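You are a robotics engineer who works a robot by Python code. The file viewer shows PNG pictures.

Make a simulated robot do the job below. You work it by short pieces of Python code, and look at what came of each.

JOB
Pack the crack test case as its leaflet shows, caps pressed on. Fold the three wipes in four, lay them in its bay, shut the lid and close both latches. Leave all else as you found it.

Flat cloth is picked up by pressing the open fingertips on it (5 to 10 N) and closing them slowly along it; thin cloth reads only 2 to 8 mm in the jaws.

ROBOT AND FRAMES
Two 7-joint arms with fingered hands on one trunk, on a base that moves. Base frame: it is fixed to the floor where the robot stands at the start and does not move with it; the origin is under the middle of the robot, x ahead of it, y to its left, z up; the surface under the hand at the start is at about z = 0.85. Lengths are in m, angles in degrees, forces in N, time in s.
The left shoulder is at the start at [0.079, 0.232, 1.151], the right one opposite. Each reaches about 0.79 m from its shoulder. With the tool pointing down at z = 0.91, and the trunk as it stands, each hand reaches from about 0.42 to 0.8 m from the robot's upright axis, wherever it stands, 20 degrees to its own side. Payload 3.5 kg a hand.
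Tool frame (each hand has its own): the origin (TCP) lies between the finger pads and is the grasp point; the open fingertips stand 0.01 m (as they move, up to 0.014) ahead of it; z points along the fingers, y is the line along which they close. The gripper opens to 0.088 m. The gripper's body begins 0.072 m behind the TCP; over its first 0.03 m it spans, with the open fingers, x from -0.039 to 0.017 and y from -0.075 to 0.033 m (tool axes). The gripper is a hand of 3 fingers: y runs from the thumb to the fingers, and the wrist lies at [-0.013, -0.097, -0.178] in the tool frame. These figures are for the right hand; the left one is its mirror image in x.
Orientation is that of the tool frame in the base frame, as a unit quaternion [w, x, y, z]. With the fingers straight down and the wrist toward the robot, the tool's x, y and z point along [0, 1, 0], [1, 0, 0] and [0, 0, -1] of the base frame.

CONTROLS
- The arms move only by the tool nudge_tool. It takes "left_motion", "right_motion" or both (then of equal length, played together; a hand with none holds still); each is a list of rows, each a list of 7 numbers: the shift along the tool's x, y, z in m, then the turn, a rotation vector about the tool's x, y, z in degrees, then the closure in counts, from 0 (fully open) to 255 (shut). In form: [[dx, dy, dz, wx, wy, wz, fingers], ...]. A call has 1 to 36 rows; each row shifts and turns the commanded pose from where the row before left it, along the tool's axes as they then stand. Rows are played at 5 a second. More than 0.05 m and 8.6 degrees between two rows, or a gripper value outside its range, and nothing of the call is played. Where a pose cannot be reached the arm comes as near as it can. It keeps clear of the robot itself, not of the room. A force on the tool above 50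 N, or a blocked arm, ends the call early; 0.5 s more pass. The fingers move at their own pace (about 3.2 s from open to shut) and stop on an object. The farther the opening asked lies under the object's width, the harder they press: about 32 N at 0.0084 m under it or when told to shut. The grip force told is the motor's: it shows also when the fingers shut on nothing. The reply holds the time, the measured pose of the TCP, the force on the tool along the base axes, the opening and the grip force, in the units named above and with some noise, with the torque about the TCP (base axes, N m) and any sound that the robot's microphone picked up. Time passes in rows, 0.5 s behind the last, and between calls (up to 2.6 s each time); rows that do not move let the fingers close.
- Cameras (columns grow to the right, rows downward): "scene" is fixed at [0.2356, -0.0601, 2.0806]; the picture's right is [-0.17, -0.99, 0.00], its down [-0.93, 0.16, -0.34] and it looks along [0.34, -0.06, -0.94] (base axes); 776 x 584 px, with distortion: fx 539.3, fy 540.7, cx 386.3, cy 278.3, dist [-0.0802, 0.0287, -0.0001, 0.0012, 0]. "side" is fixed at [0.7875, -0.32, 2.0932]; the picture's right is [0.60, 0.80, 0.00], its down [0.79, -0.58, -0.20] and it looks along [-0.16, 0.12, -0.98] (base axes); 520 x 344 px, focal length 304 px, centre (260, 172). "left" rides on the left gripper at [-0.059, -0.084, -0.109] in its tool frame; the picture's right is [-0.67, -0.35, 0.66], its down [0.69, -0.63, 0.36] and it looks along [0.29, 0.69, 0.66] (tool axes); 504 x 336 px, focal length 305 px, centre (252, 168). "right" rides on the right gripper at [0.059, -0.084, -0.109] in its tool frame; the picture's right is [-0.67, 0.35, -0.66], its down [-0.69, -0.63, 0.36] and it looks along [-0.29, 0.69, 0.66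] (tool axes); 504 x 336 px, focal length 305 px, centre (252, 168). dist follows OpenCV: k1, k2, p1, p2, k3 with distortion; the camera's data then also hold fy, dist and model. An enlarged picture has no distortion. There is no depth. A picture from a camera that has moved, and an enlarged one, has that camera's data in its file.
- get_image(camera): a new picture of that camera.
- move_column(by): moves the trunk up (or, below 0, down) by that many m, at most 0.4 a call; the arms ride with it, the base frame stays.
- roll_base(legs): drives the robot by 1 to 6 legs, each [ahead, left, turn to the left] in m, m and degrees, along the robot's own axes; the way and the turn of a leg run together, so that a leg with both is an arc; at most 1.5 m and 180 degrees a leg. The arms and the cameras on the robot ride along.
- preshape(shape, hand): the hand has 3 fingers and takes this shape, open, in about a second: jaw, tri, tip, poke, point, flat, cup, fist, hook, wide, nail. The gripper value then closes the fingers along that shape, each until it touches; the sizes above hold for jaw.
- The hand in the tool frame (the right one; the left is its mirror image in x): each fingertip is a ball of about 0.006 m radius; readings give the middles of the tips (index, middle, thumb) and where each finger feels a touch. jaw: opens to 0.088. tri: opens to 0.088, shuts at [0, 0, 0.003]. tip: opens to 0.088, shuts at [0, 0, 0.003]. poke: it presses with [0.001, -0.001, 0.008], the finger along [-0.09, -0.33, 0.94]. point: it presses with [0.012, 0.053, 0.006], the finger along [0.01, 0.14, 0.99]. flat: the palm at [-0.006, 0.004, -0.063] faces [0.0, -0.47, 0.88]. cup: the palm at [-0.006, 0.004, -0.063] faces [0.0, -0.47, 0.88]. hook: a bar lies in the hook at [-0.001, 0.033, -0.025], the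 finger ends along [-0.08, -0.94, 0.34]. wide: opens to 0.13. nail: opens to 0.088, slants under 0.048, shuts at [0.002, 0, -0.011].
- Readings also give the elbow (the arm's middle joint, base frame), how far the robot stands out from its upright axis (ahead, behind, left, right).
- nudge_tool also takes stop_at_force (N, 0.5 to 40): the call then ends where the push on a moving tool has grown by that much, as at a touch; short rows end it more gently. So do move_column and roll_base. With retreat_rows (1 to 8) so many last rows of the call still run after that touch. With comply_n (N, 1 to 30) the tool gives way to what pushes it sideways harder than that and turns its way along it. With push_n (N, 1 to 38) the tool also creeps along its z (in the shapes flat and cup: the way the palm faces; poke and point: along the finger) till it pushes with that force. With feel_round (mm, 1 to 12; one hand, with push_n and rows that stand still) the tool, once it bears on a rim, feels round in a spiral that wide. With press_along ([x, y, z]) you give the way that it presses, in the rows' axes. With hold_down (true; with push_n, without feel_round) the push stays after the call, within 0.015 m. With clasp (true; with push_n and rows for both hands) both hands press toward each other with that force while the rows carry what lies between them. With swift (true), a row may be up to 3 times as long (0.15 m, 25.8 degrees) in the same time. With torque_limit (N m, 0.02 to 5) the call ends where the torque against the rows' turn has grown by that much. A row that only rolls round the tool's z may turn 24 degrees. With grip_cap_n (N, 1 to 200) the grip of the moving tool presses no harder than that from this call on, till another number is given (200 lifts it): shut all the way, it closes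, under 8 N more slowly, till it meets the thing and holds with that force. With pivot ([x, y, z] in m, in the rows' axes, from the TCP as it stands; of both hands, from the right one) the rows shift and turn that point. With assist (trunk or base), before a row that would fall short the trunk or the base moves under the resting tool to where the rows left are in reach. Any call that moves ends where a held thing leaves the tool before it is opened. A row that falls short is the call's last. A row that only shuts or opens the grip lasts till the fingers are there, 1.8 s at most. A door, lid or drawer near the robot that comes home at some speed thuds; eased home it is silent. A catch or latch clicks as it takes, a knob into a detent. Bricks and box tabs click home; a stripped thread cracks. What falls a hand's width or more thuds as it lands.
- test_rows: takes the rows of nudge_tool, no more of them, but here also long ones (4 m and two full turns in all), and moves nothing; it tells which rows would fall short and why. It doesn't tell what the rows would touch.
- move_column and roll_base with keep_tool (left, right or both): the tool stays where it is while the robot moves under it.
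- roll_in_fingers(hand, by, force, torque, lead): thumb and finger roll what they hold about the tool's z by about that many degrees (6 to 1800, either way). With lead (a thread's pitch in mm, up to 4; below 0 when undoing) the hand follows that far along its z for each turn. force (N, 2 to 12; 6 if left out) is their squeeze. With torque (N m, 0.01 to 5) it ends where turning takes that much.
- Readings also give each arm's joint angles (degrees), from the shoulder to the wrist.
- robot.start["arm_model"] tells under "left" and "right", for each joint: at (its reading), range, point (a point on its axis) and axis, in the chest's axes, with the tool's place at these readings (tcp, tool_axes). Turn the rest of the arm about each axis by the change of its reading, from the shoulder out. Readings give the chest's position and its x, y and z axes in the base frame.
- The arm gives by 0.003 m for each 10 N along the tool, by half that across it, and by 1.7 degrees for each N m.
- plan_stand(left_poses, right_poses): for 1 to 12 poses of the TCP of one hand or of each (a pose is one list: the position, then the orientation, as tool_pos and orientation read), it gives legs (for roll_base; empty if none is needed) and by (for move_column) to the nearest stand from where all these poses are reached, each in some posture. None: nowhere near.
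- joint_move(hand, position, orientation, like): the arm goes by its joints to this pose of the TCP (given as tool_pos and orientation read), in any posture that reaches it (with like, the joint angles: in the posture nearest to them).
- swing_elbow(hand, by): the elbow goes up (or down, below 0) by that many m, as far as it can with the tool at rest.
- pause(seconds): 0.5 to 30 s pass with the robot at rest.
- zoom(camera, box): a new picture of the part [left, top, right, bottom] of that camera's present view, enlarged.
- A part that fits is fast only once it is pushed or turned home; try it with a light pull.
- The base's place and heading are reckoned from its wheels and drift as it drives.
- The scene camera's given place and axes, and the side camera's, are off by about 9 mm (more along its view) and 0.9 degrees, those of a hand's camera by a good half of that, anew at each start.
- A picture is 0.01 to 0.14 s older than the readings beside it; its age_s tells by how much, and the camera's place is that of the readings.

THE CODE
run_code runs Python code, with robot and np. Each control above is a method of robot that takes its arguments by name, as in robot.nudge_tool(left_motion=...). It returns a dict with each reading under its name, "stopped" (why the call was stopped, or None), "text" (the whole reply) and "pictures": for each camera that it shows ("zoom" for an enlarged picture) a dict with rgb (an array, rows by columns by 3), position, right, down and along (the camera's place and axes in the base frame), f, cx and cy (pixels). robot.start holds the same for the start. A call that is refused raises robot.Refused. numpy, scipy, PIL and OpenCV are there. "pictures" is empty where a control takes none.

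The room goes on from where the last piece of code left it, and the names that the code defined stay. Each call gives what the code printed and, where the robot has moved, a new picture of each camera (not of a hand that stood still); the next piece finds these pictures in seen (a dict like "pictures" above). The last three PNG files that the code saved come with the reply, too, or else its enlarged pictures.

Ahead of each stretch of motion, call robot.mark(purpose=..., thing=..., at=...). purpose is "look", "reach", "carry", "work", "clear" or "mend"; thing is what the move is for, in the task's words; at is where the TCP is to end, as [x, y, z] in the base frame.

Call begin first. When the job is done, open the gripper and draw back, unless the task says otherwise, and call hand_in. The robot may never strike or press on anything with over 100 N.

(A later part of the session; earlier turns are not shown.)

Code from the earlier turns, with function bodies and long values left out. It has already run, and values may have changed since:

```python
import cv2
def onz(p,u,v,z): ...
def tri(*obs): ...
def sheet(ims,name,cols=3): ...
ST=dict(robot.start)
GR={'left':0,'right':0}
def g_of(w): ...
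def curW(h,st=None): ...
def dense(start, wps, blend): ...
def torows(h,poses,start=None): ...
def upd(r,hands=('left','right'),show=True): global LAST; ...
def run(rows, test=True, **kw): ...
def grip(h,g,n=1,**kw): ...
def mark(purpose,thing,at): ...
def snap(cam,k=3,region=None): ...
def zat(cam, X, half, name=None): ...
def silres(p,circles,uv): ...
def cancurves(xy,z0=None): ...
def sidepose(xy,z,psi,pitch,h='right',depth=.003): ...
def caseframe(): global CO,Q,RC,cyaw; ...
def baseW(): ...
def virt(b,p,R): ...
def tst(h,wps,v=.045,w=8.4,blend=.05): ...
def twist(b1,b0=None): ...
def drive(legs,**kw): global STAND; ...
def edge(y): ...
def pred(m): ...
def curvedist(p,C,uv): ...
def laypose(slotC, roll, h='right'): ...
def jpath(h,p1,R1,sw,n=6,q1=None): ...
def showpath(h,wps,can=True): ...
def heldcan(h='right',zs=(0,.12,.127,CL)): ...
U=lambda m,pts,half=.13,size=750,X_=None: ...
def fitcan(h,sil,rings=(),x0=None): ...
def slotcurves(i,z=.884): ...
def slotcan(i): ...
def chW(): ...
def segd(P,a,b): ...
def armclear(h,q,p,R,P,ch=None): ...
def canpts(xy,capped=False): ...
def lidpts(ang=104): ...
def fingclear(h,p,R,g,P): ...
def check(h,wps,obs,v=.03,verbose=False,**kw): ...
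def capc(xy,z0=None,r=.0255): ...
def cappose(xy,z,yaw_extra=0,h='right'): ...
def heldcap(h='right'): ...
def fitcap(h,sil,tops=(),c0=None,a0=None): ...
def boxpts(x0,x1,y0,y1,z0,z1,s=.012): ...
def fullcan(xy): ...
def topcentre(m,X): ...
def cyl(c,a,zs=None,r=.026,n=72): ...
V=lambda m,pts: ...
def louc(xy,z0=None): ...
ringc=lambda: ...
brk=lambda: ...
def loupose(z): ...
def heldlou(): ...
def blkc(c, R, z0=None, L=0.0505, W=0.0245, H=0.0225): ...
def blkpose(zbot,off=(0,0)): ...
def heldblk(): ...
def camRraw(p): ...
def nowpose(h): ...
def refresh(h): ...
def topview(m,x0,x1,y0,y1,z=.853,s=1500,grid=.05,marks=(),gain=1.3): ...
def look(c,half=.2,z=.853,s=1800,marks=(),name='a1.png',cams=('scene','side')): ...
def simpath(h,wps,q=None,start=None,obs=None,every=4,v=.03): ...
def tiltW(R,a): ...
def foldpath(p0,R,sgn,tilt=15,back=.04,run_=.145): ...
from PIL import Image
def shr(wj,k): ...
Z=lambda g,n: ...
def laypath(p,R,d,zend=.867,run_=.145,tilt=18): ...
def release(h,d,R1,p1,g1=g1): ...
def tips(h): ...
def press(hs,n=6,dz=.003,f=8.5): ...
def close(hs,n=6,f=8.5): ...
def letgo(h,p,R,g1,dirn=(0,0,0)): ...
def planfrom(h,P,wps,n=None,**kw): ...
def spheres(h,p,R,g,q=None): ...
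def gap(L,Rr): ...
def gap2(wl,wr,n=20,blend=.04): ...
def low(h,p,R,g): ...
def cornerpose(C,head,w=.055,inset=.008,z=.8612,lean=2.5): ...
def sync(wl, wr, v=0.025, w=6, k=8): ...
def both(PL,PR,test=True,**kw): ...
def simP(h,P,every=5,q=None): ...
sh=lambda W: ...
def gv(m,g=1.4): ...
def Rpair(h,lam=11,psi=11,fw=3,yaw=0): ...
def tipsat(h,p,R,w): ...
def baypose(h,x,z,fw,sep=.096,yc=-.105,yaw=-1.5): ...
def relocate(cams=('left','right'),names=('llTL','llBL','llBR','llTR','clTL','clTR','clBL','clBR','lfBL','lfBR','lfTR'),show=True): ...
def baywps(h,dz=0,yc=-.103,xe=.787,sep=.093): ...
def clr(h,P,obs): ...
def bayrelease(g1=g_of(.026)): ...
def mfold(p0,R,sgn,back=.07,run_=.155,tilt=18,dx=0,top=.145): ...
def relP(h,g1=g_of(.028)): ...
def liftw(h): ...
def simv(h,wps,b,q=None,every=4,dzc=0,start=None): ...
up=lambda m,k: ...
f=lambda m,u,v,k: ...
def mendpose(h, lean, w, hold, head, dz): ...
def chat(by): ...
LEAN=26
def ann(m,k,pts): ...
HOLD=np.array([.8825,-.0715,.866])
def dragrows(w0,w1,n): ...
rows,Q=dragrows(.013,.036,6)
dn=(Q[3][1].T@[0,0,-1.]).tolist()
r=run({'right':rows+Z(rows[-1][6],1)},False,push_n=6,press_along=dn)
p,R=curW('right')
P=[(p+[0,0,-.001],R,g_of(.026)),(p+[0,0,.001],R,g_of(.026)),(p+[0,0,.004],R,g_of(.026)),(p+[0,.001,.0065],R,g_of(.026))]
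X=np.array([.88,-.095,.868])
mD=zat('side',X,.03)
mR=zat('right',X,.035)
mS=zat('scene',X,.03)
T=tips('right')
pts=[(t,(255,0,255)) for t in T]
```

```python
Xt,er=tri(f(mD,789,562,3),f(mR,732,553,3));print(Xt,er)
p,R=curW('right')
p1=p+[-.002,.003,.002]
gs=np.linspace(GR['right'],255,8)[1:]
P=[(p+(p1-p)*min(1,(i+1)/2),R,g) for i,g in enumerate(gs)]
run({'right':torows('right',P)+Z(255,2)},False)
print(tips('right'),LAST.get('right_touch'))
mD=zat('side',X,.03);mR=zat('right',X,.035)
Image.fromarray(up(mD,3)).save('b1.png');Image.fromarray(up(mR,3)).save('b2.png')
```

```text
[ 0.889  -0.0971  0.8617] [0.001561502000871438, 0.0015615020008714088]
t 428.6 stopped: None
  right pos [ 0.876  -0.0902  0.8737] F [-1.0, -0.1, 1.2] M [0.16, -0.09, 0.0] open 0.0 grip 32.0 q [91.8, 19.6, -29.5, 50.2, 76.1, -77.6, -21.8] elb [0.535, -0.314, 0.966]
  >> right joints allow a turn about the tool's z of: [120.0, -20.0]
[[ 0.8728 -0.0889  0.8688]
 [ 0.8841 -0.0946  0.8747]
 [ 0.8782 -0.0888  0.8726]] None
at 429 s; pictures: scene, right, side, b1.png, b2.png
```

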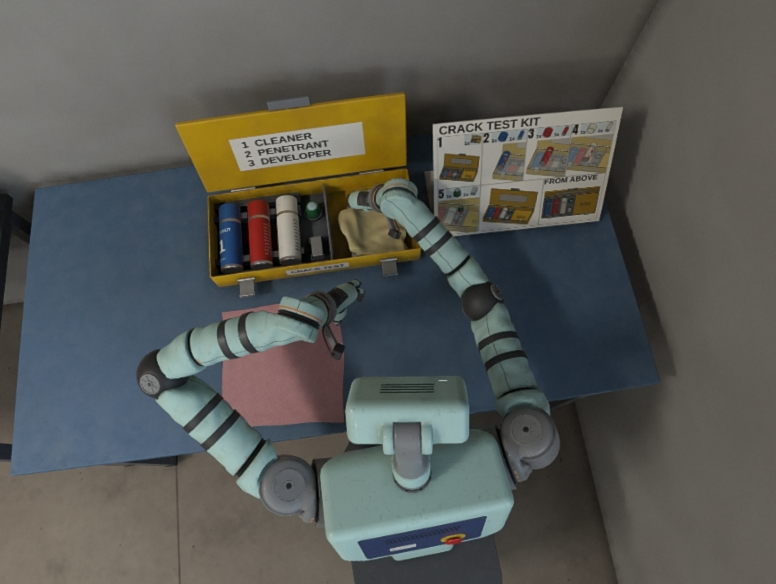

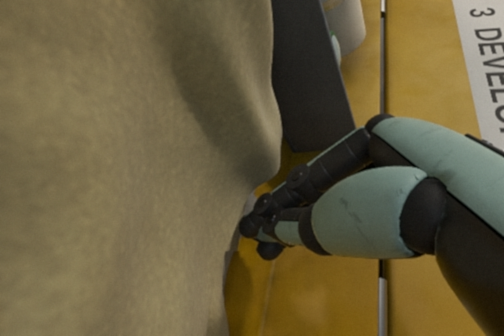

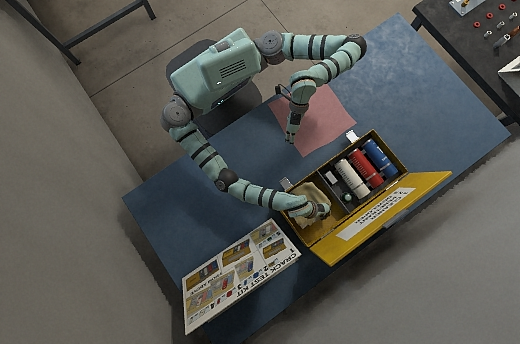

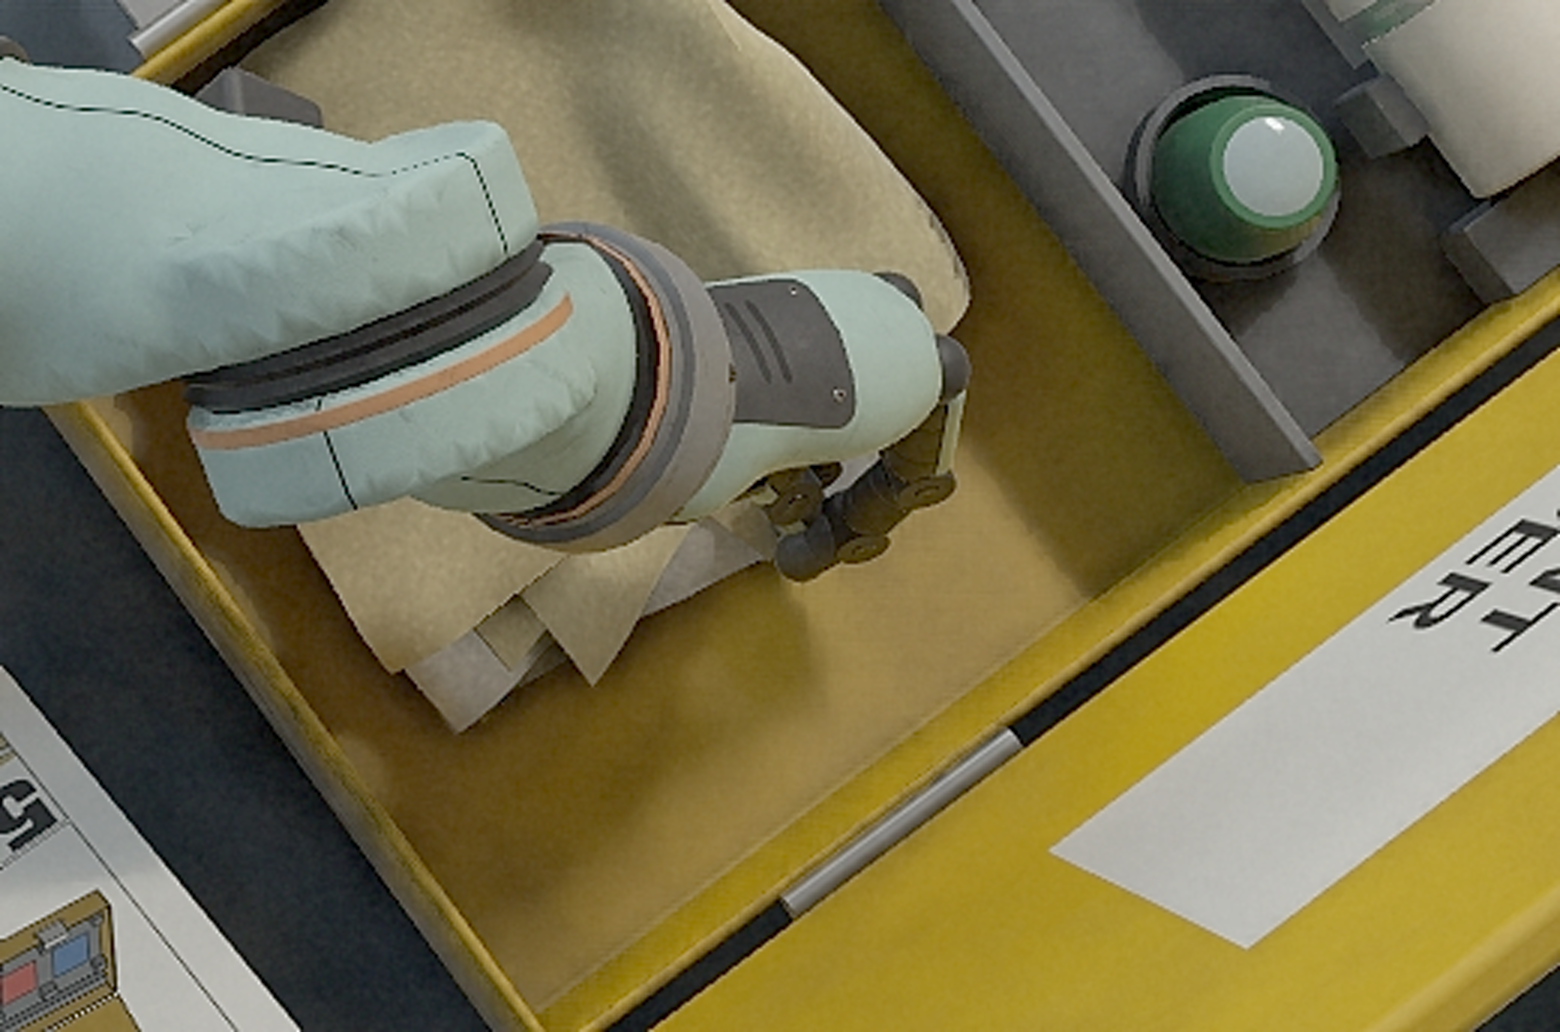

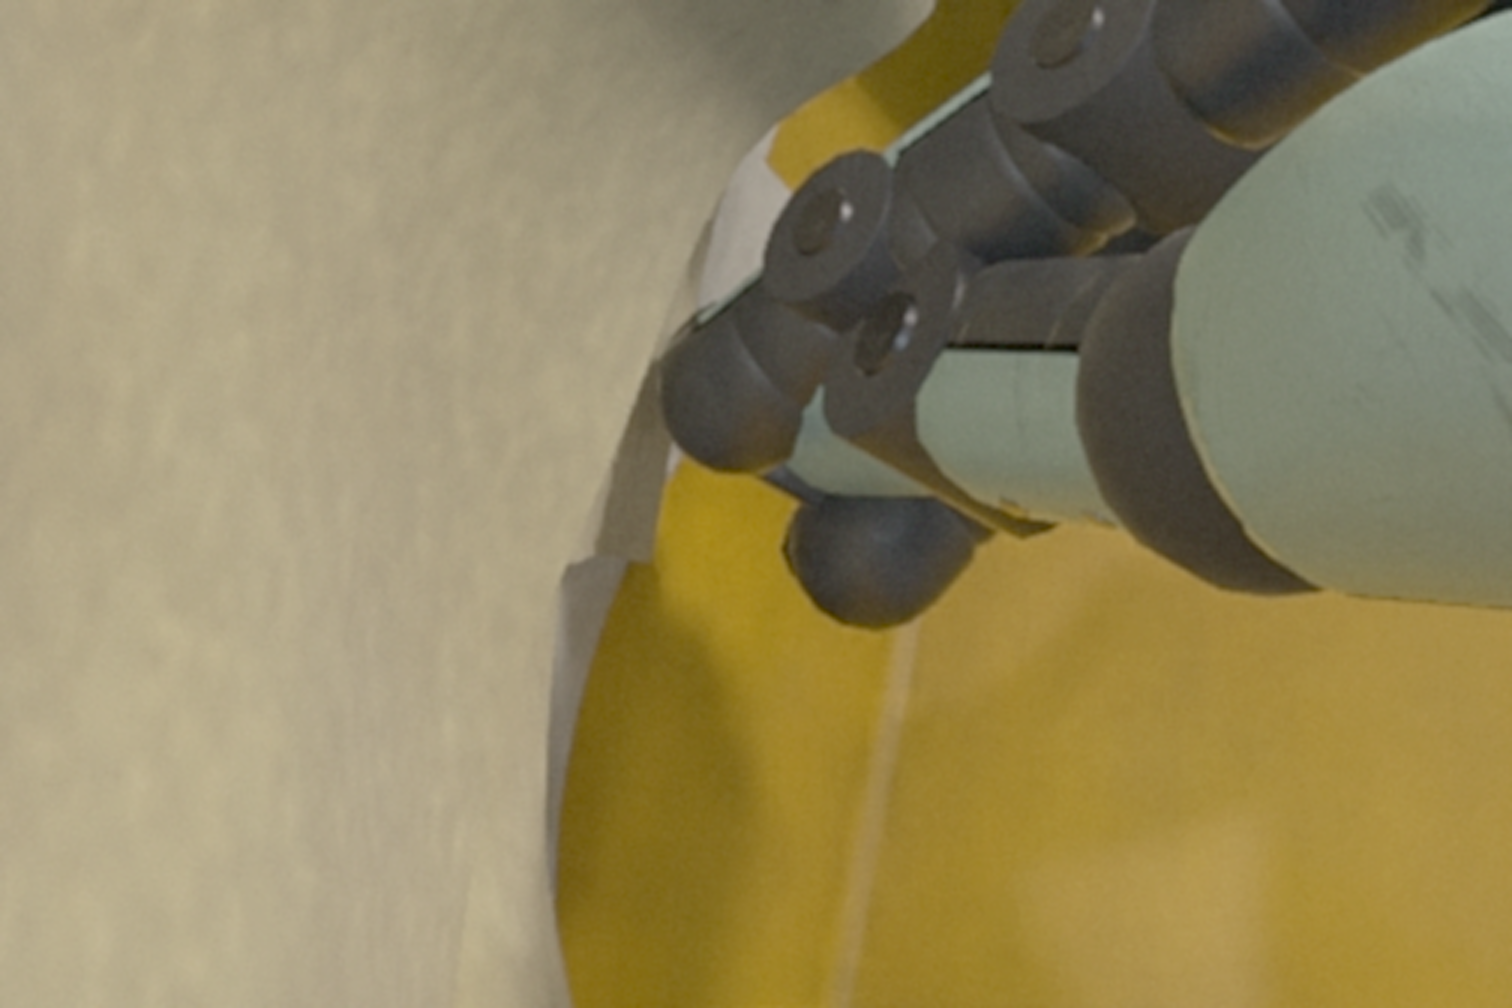

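```python
mD0=zat('side',X,.03)
p,R=curW('right')
P=[(p+[.002,0,-.002],R,255),(p+[.002,0,-.0036],R,255),(p+[.002,-.003,-.0038],R,255),(p+[.002,-.007,-.0038],R,255),(p+[.002,-.011,-.0038],R,255),(p+[.002,-.015,-.0036],R,255)]
run({'right':torows('right',P)+Z(255,1)},False)
print(tips('right'),LAST.get('right_touch'))
mD=zat('side',X,.03);mR=zat('right',X,.035)
Image.fromarray(up(mD,3)).save('b1.png');Image.fromarray(up(mR,3)).save('b2.png')
```

```text
t 432.4 stopped: None
  right pos [ 0.8775 -0.1056  0.8708] F [-1.4, -0.4, 0.4] M [0.19, -0.19, -0.04] open 0.0 grip 32.3 q [90.4, 21.2, -28.8, 51.7, 76.9, -78.1, -22.6] elb [0.534, -0.325, 0.961]
  >> right joints allow a turn about the tool's z of: [120.0, -20.0]
[[ 0.8736 -0.1042  0.8666]
 [ 0.8852 -0.1111  0.8726]
 [ 0.8806 -0.1016  0.8705]] None
at 433 s; pictures: scene, right, side, b1.png, b2.png
```

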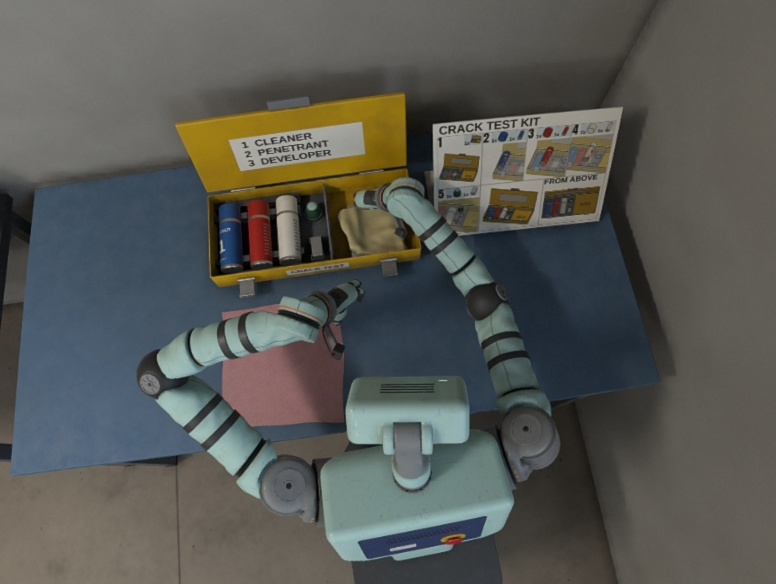

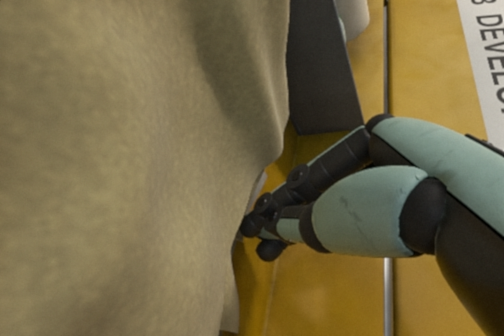

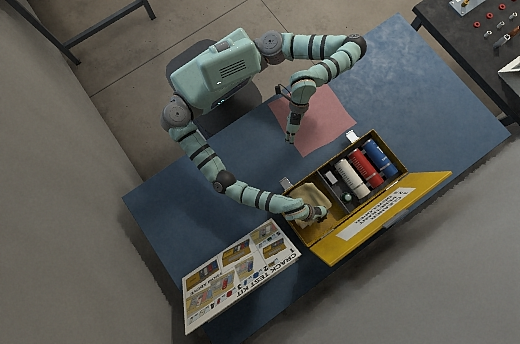

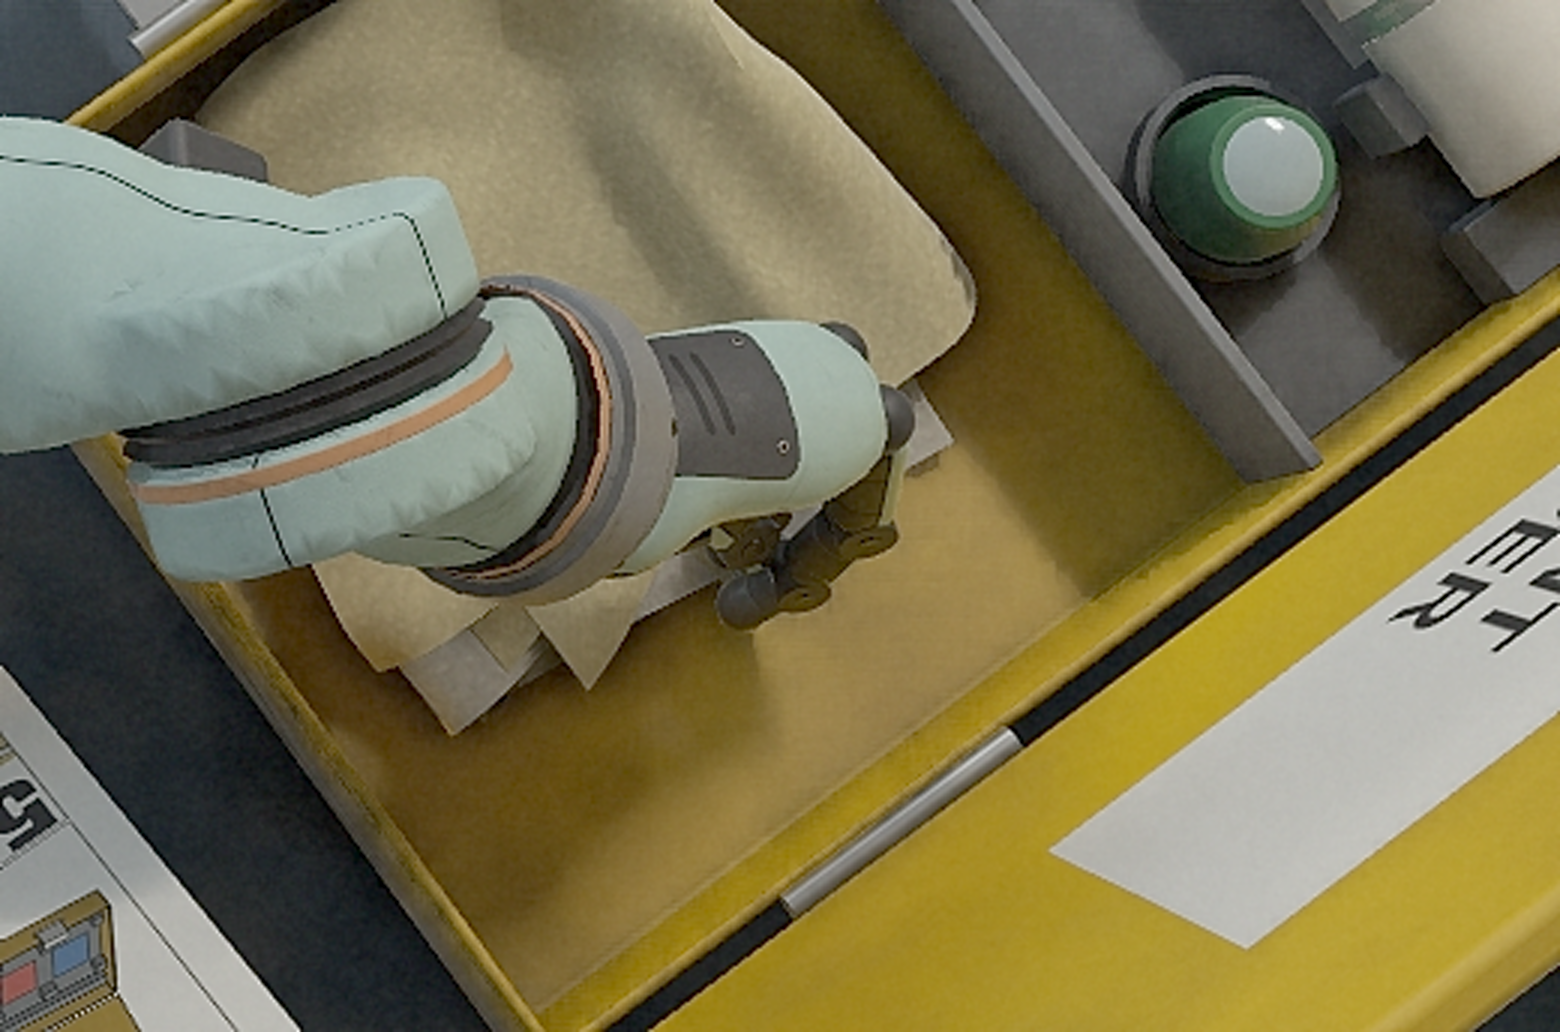

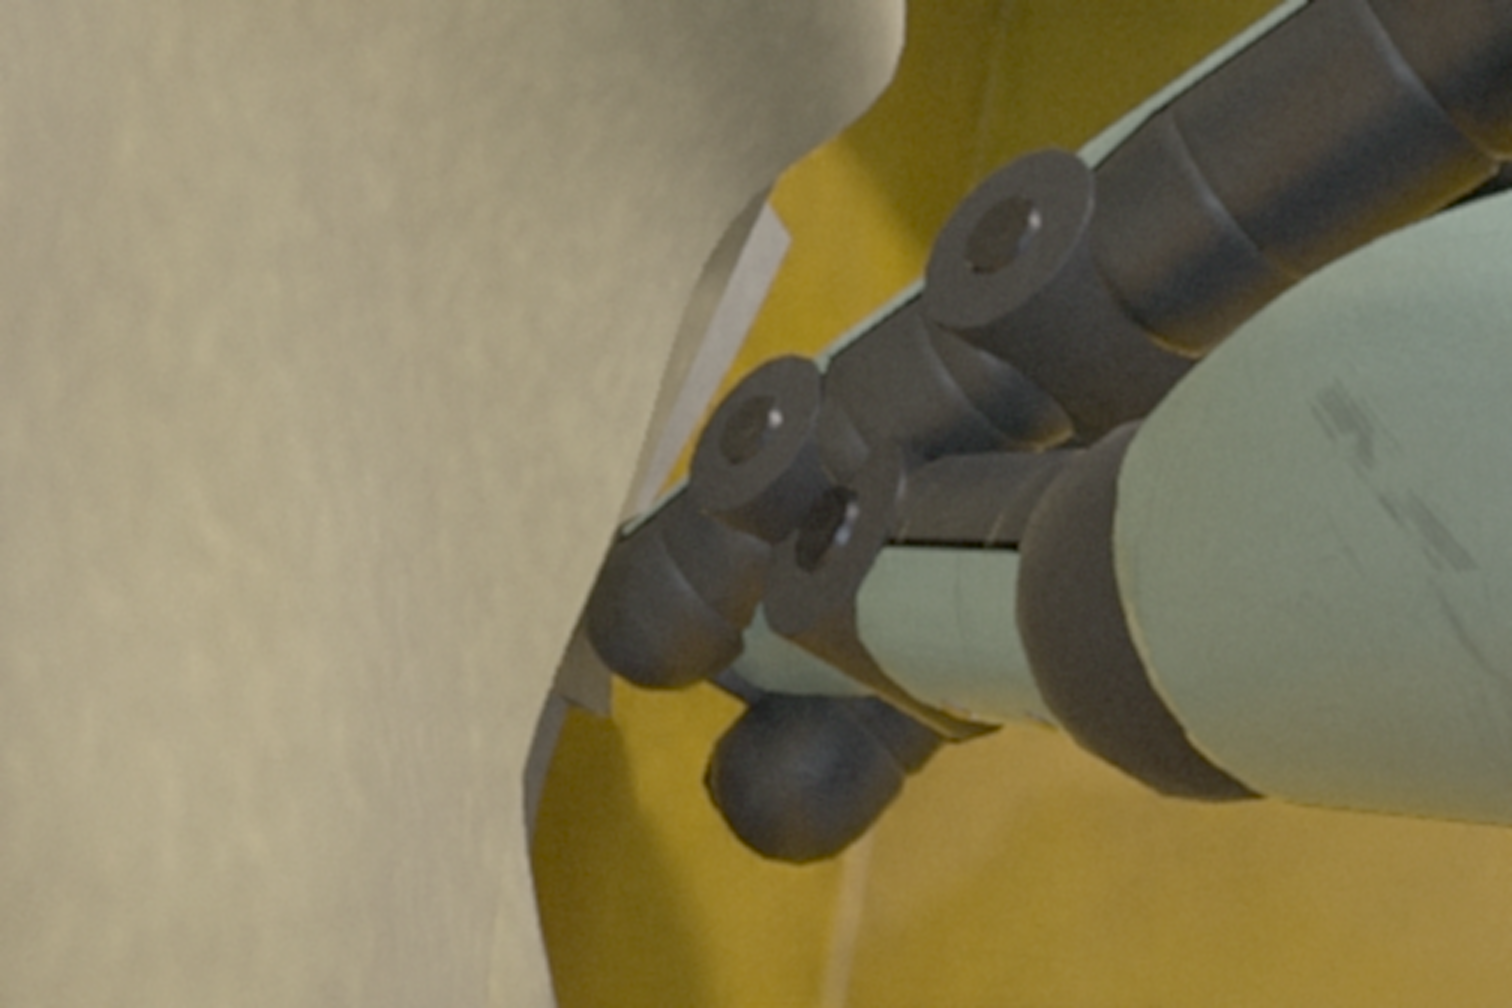

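```python
print('tip',onz(mR,610/3,715/3,.861),'edge',onz(mR,560/3,697/3,.861),'w1',onz(mR,791/3,240/3,.864))
print('w2',onz(mD,953/3,441/3,.862),'B',onz(mD,588/3,690/3,.869),'top',onz(mD,380/3,670/3,.87))
mS=zat('scene',X,.03);Image.fromarray(up(mS,2)).save('b1.png')
```

```text
tip [ 0.8787 -0.1109  0.861 ] edge [ 0.8722 -0.1121  0.861 ] w1 [ 0.8842 -0.0709  0.864 ]
w2 [ 0.891  -0.0525  0.862 ] B [ 0.884 -0.153  0.869] top [ 0.8529 -0.187   0.87  ]
at 435 s; pictures: b1.png
```

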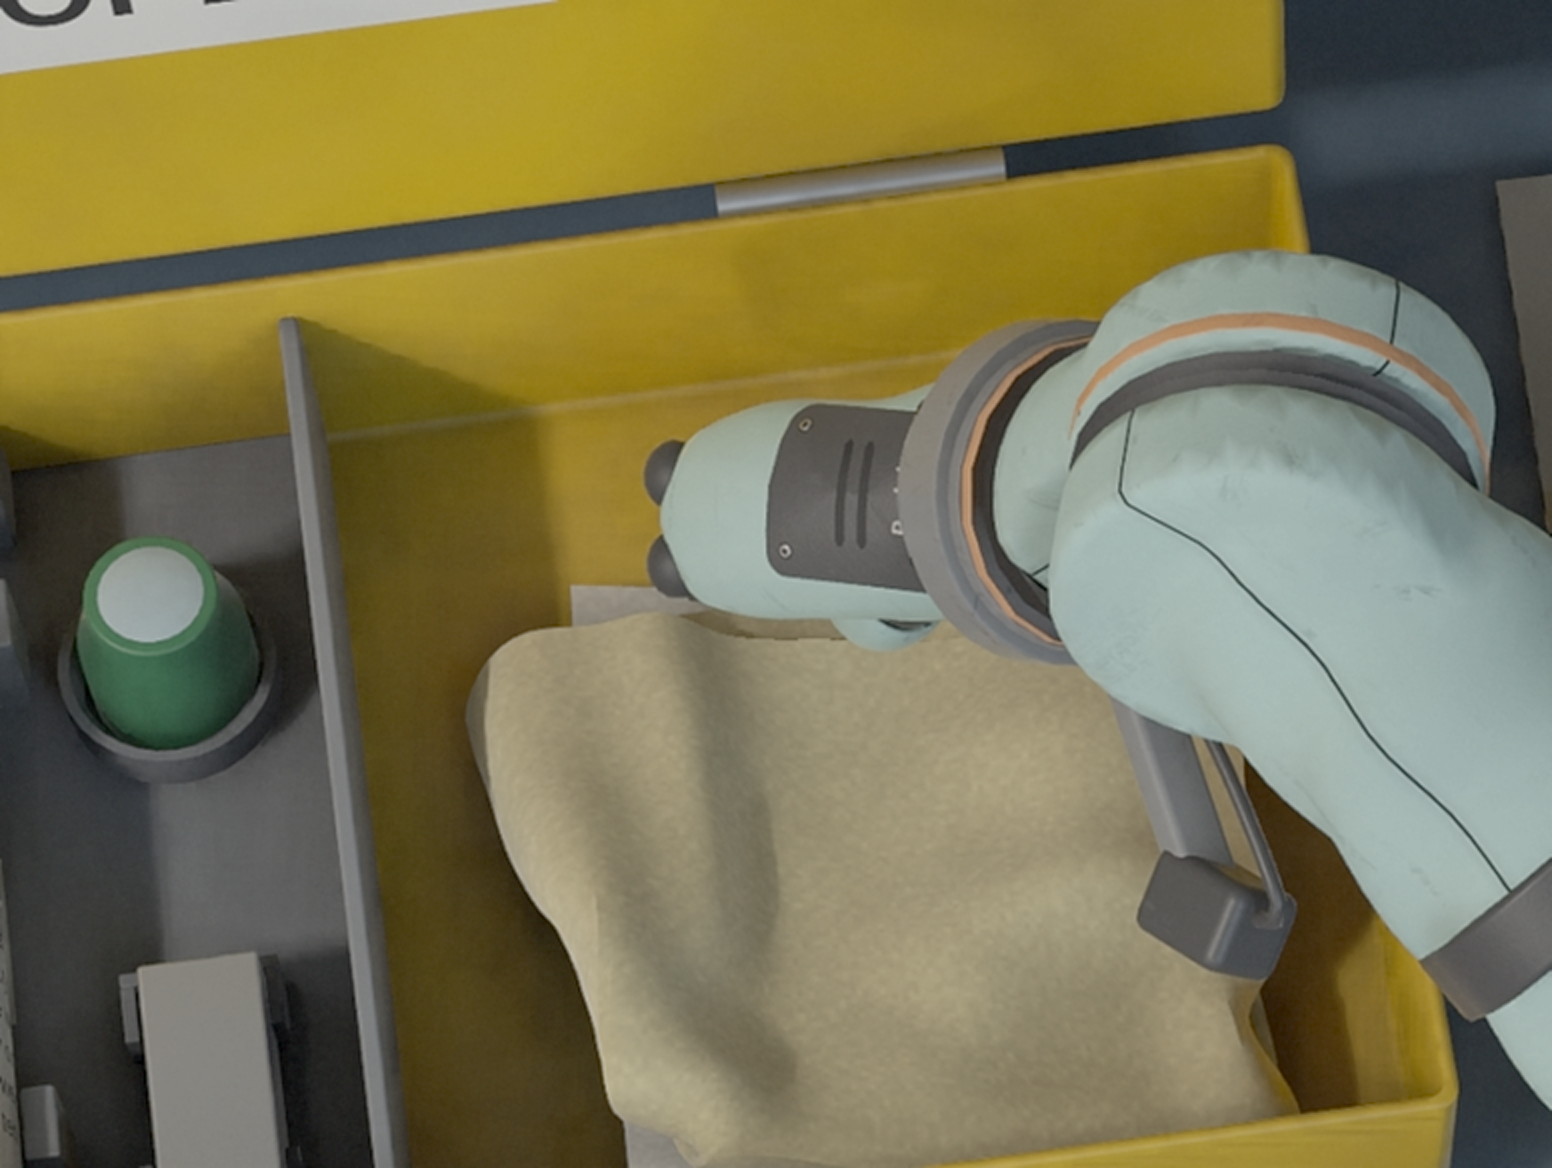

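```python
p,R=curW('right')
P=[(p+[0,-y,z],R,255) for y,z in((0,-.0008),(.004,-.0008),(.008,-.0007),(.012,-.0005),(.016,-.0003),(.02,0))]
run({'right':torows('right',P)+Z(255,1)},False)
print(tips('right'),LAST.get('right_touch'))
X=np.array([.875,-.115,.868])
mD=zat('side',X,.03);mR=zat('right',X,.045)
Image.fromarray(up(mD,3)).save('b1.png');Image.fromarray(up(mR,3)).save('b2.png')
```

```text
t 438.1 stopped: None
  right pos [ 0.8774 -0.1258  0.87  ] F [-1.1, -1.0, 0.3] M [0.42, 0.03, -0.08] open 0.0 grip 32.1 q [88.6, 23.5, -27.9, 54.3, 78.3, -79.5, -23.0] elb [0.532, -0.34, 0.956]
  >> right joints allow a turn about the tool's z of: [130.0, -20.0]
[[ 0.8735 -0.1244  0.8658]
 [ 0.885  -0.1313  0.8718]
 [ 0.8805 -0.1218  0.8697]] None
at 438 s; pictures: scene, right, side, b1.png, b2.png
```

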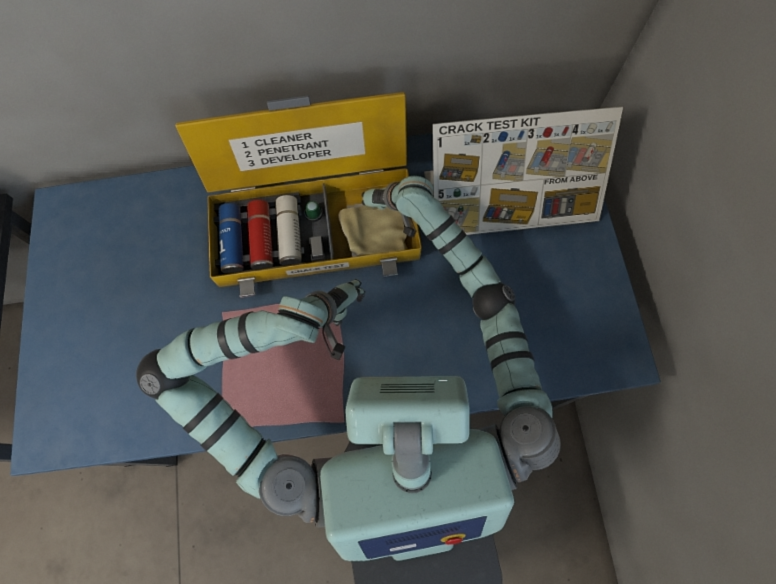

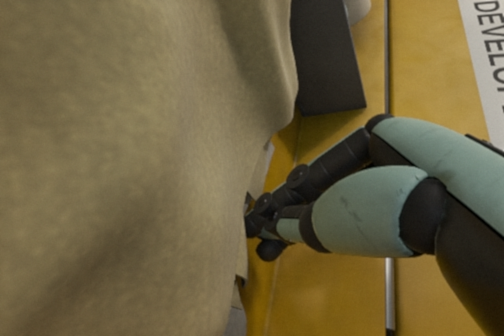

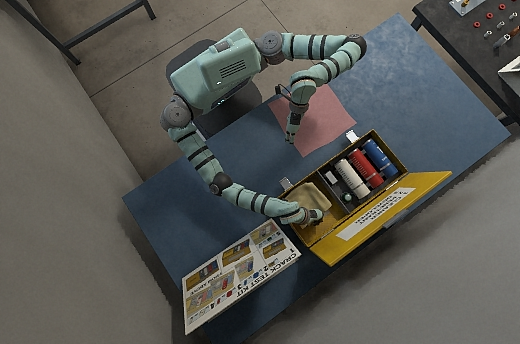

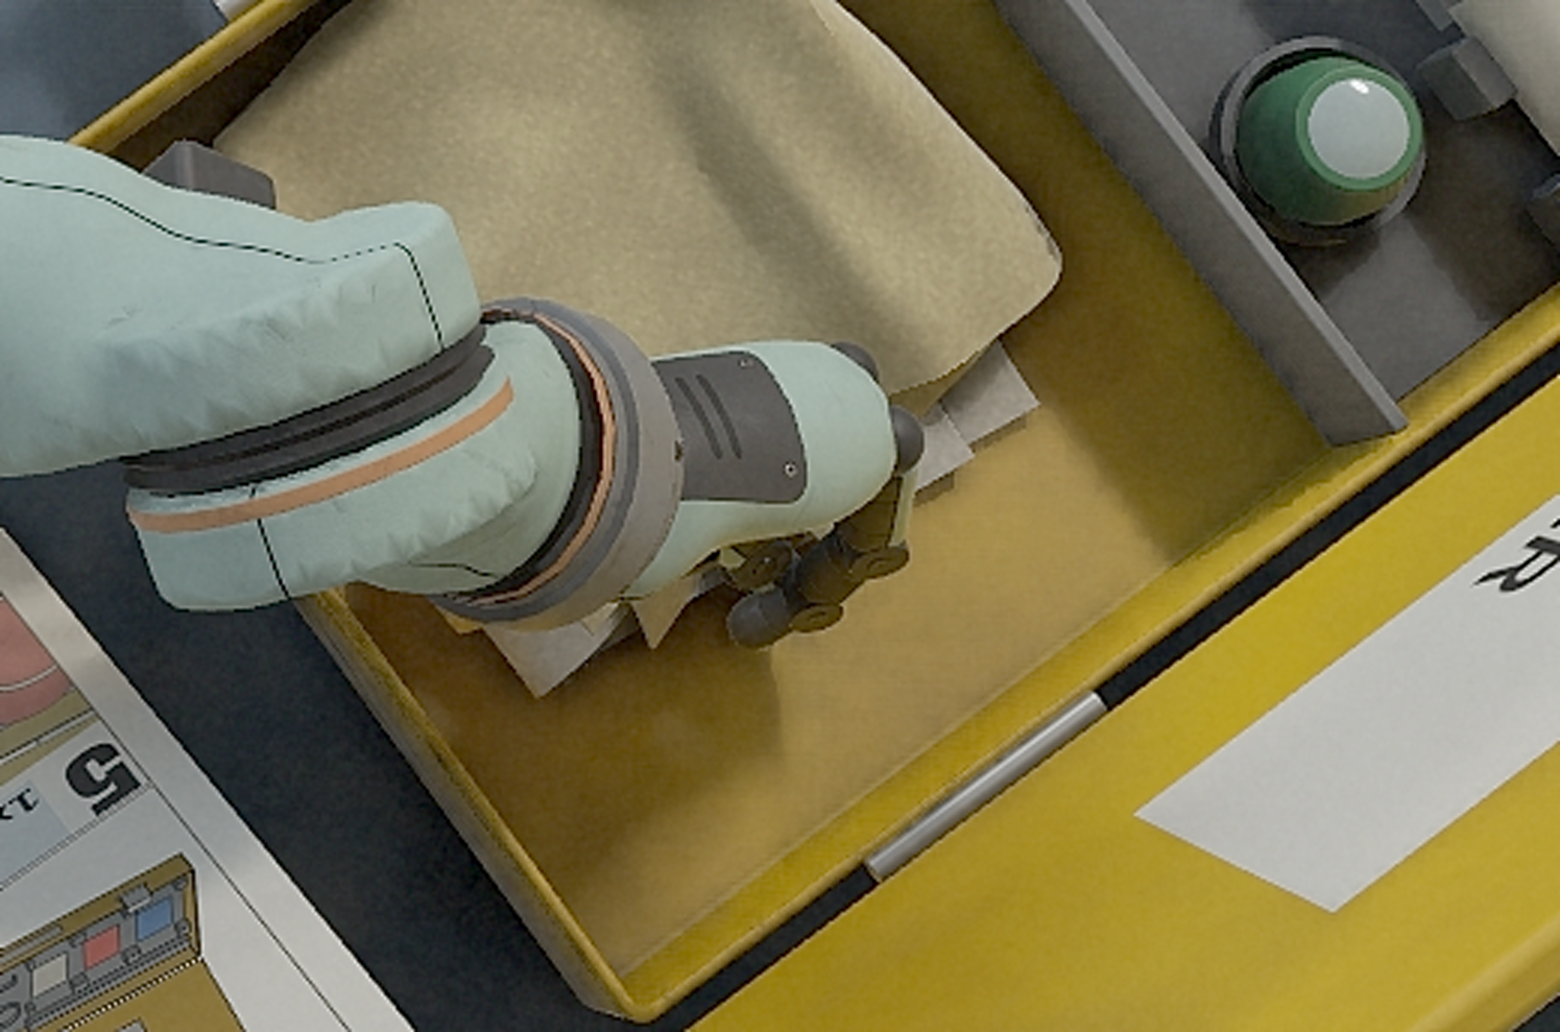

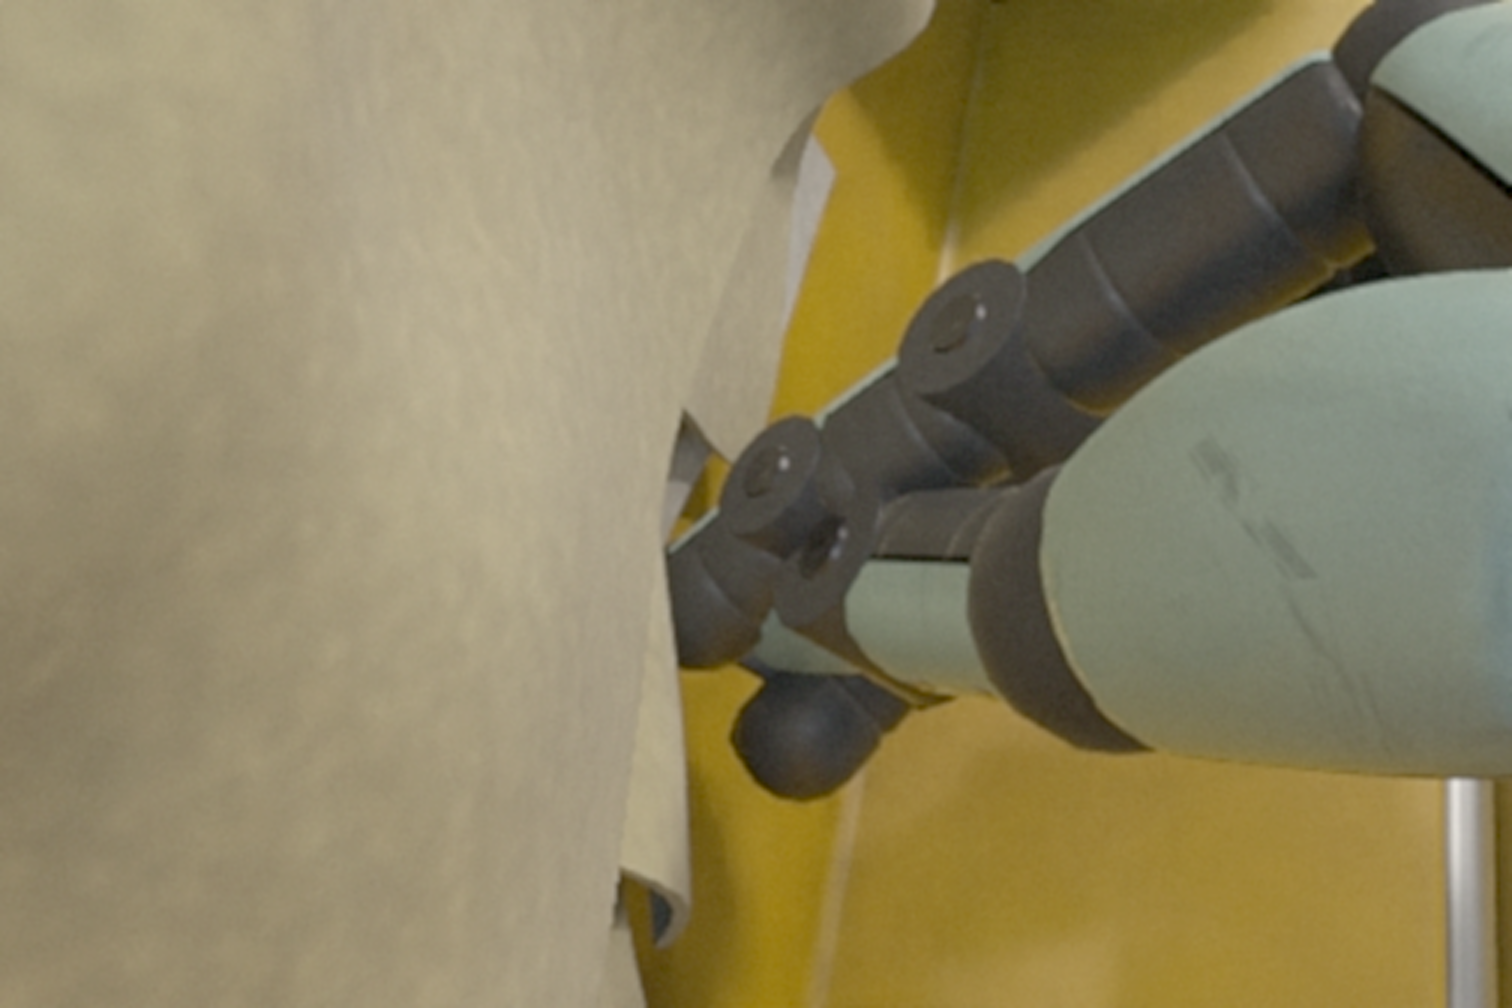

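```python
p,R=curW('right')
P=[(p+d,R,255) for d in np.array([[.001,.001,.005],[.003,.004,.011],[.003,.012,.015],[.002,.022,.015],[.001,.028,.014]])]
run({'right':torows('right',P)+Z(255,1)},False)
print(tips('right'))
X=np.array([.878,-.105,.866])
mD=zat('side',X,.03);mR=zat('right',X,.045)
T=tips('right');pts=[(t,(255,0,255)) for t in T[:1]]+[([t[0],t[1],.864],(0,255,0)) for t in T[:1]]
Image.fromarray(up(mD,3)).save('b1.png');Image.fromarray(ann(mR,3,pts)).save('b2.png')
```

```text
t 441.9 stopped: None
  right pos [ 0.8789 -0.0974  0.884 ] F [-1.1, -1.1, 0.6] M [0.22, -0.16, -0.07] open 0.0 grip 2.5 q [92.7, 20.2, -28.6, 49.6, 77.2, -78.9, -22.3] elb [0.536, -0.316, 0.972]
  >> right joints allow a turn about the tool's z of: [120.0, -20.0]
[[ 0.8749 -0.0937  0.8774]
 [ 0.8882 -0.102   0.8873]
 [ 0.8791 -0.0966  0.8857]]
at 442 s; pictures: scene, right, side, b1.png, b2.png
```

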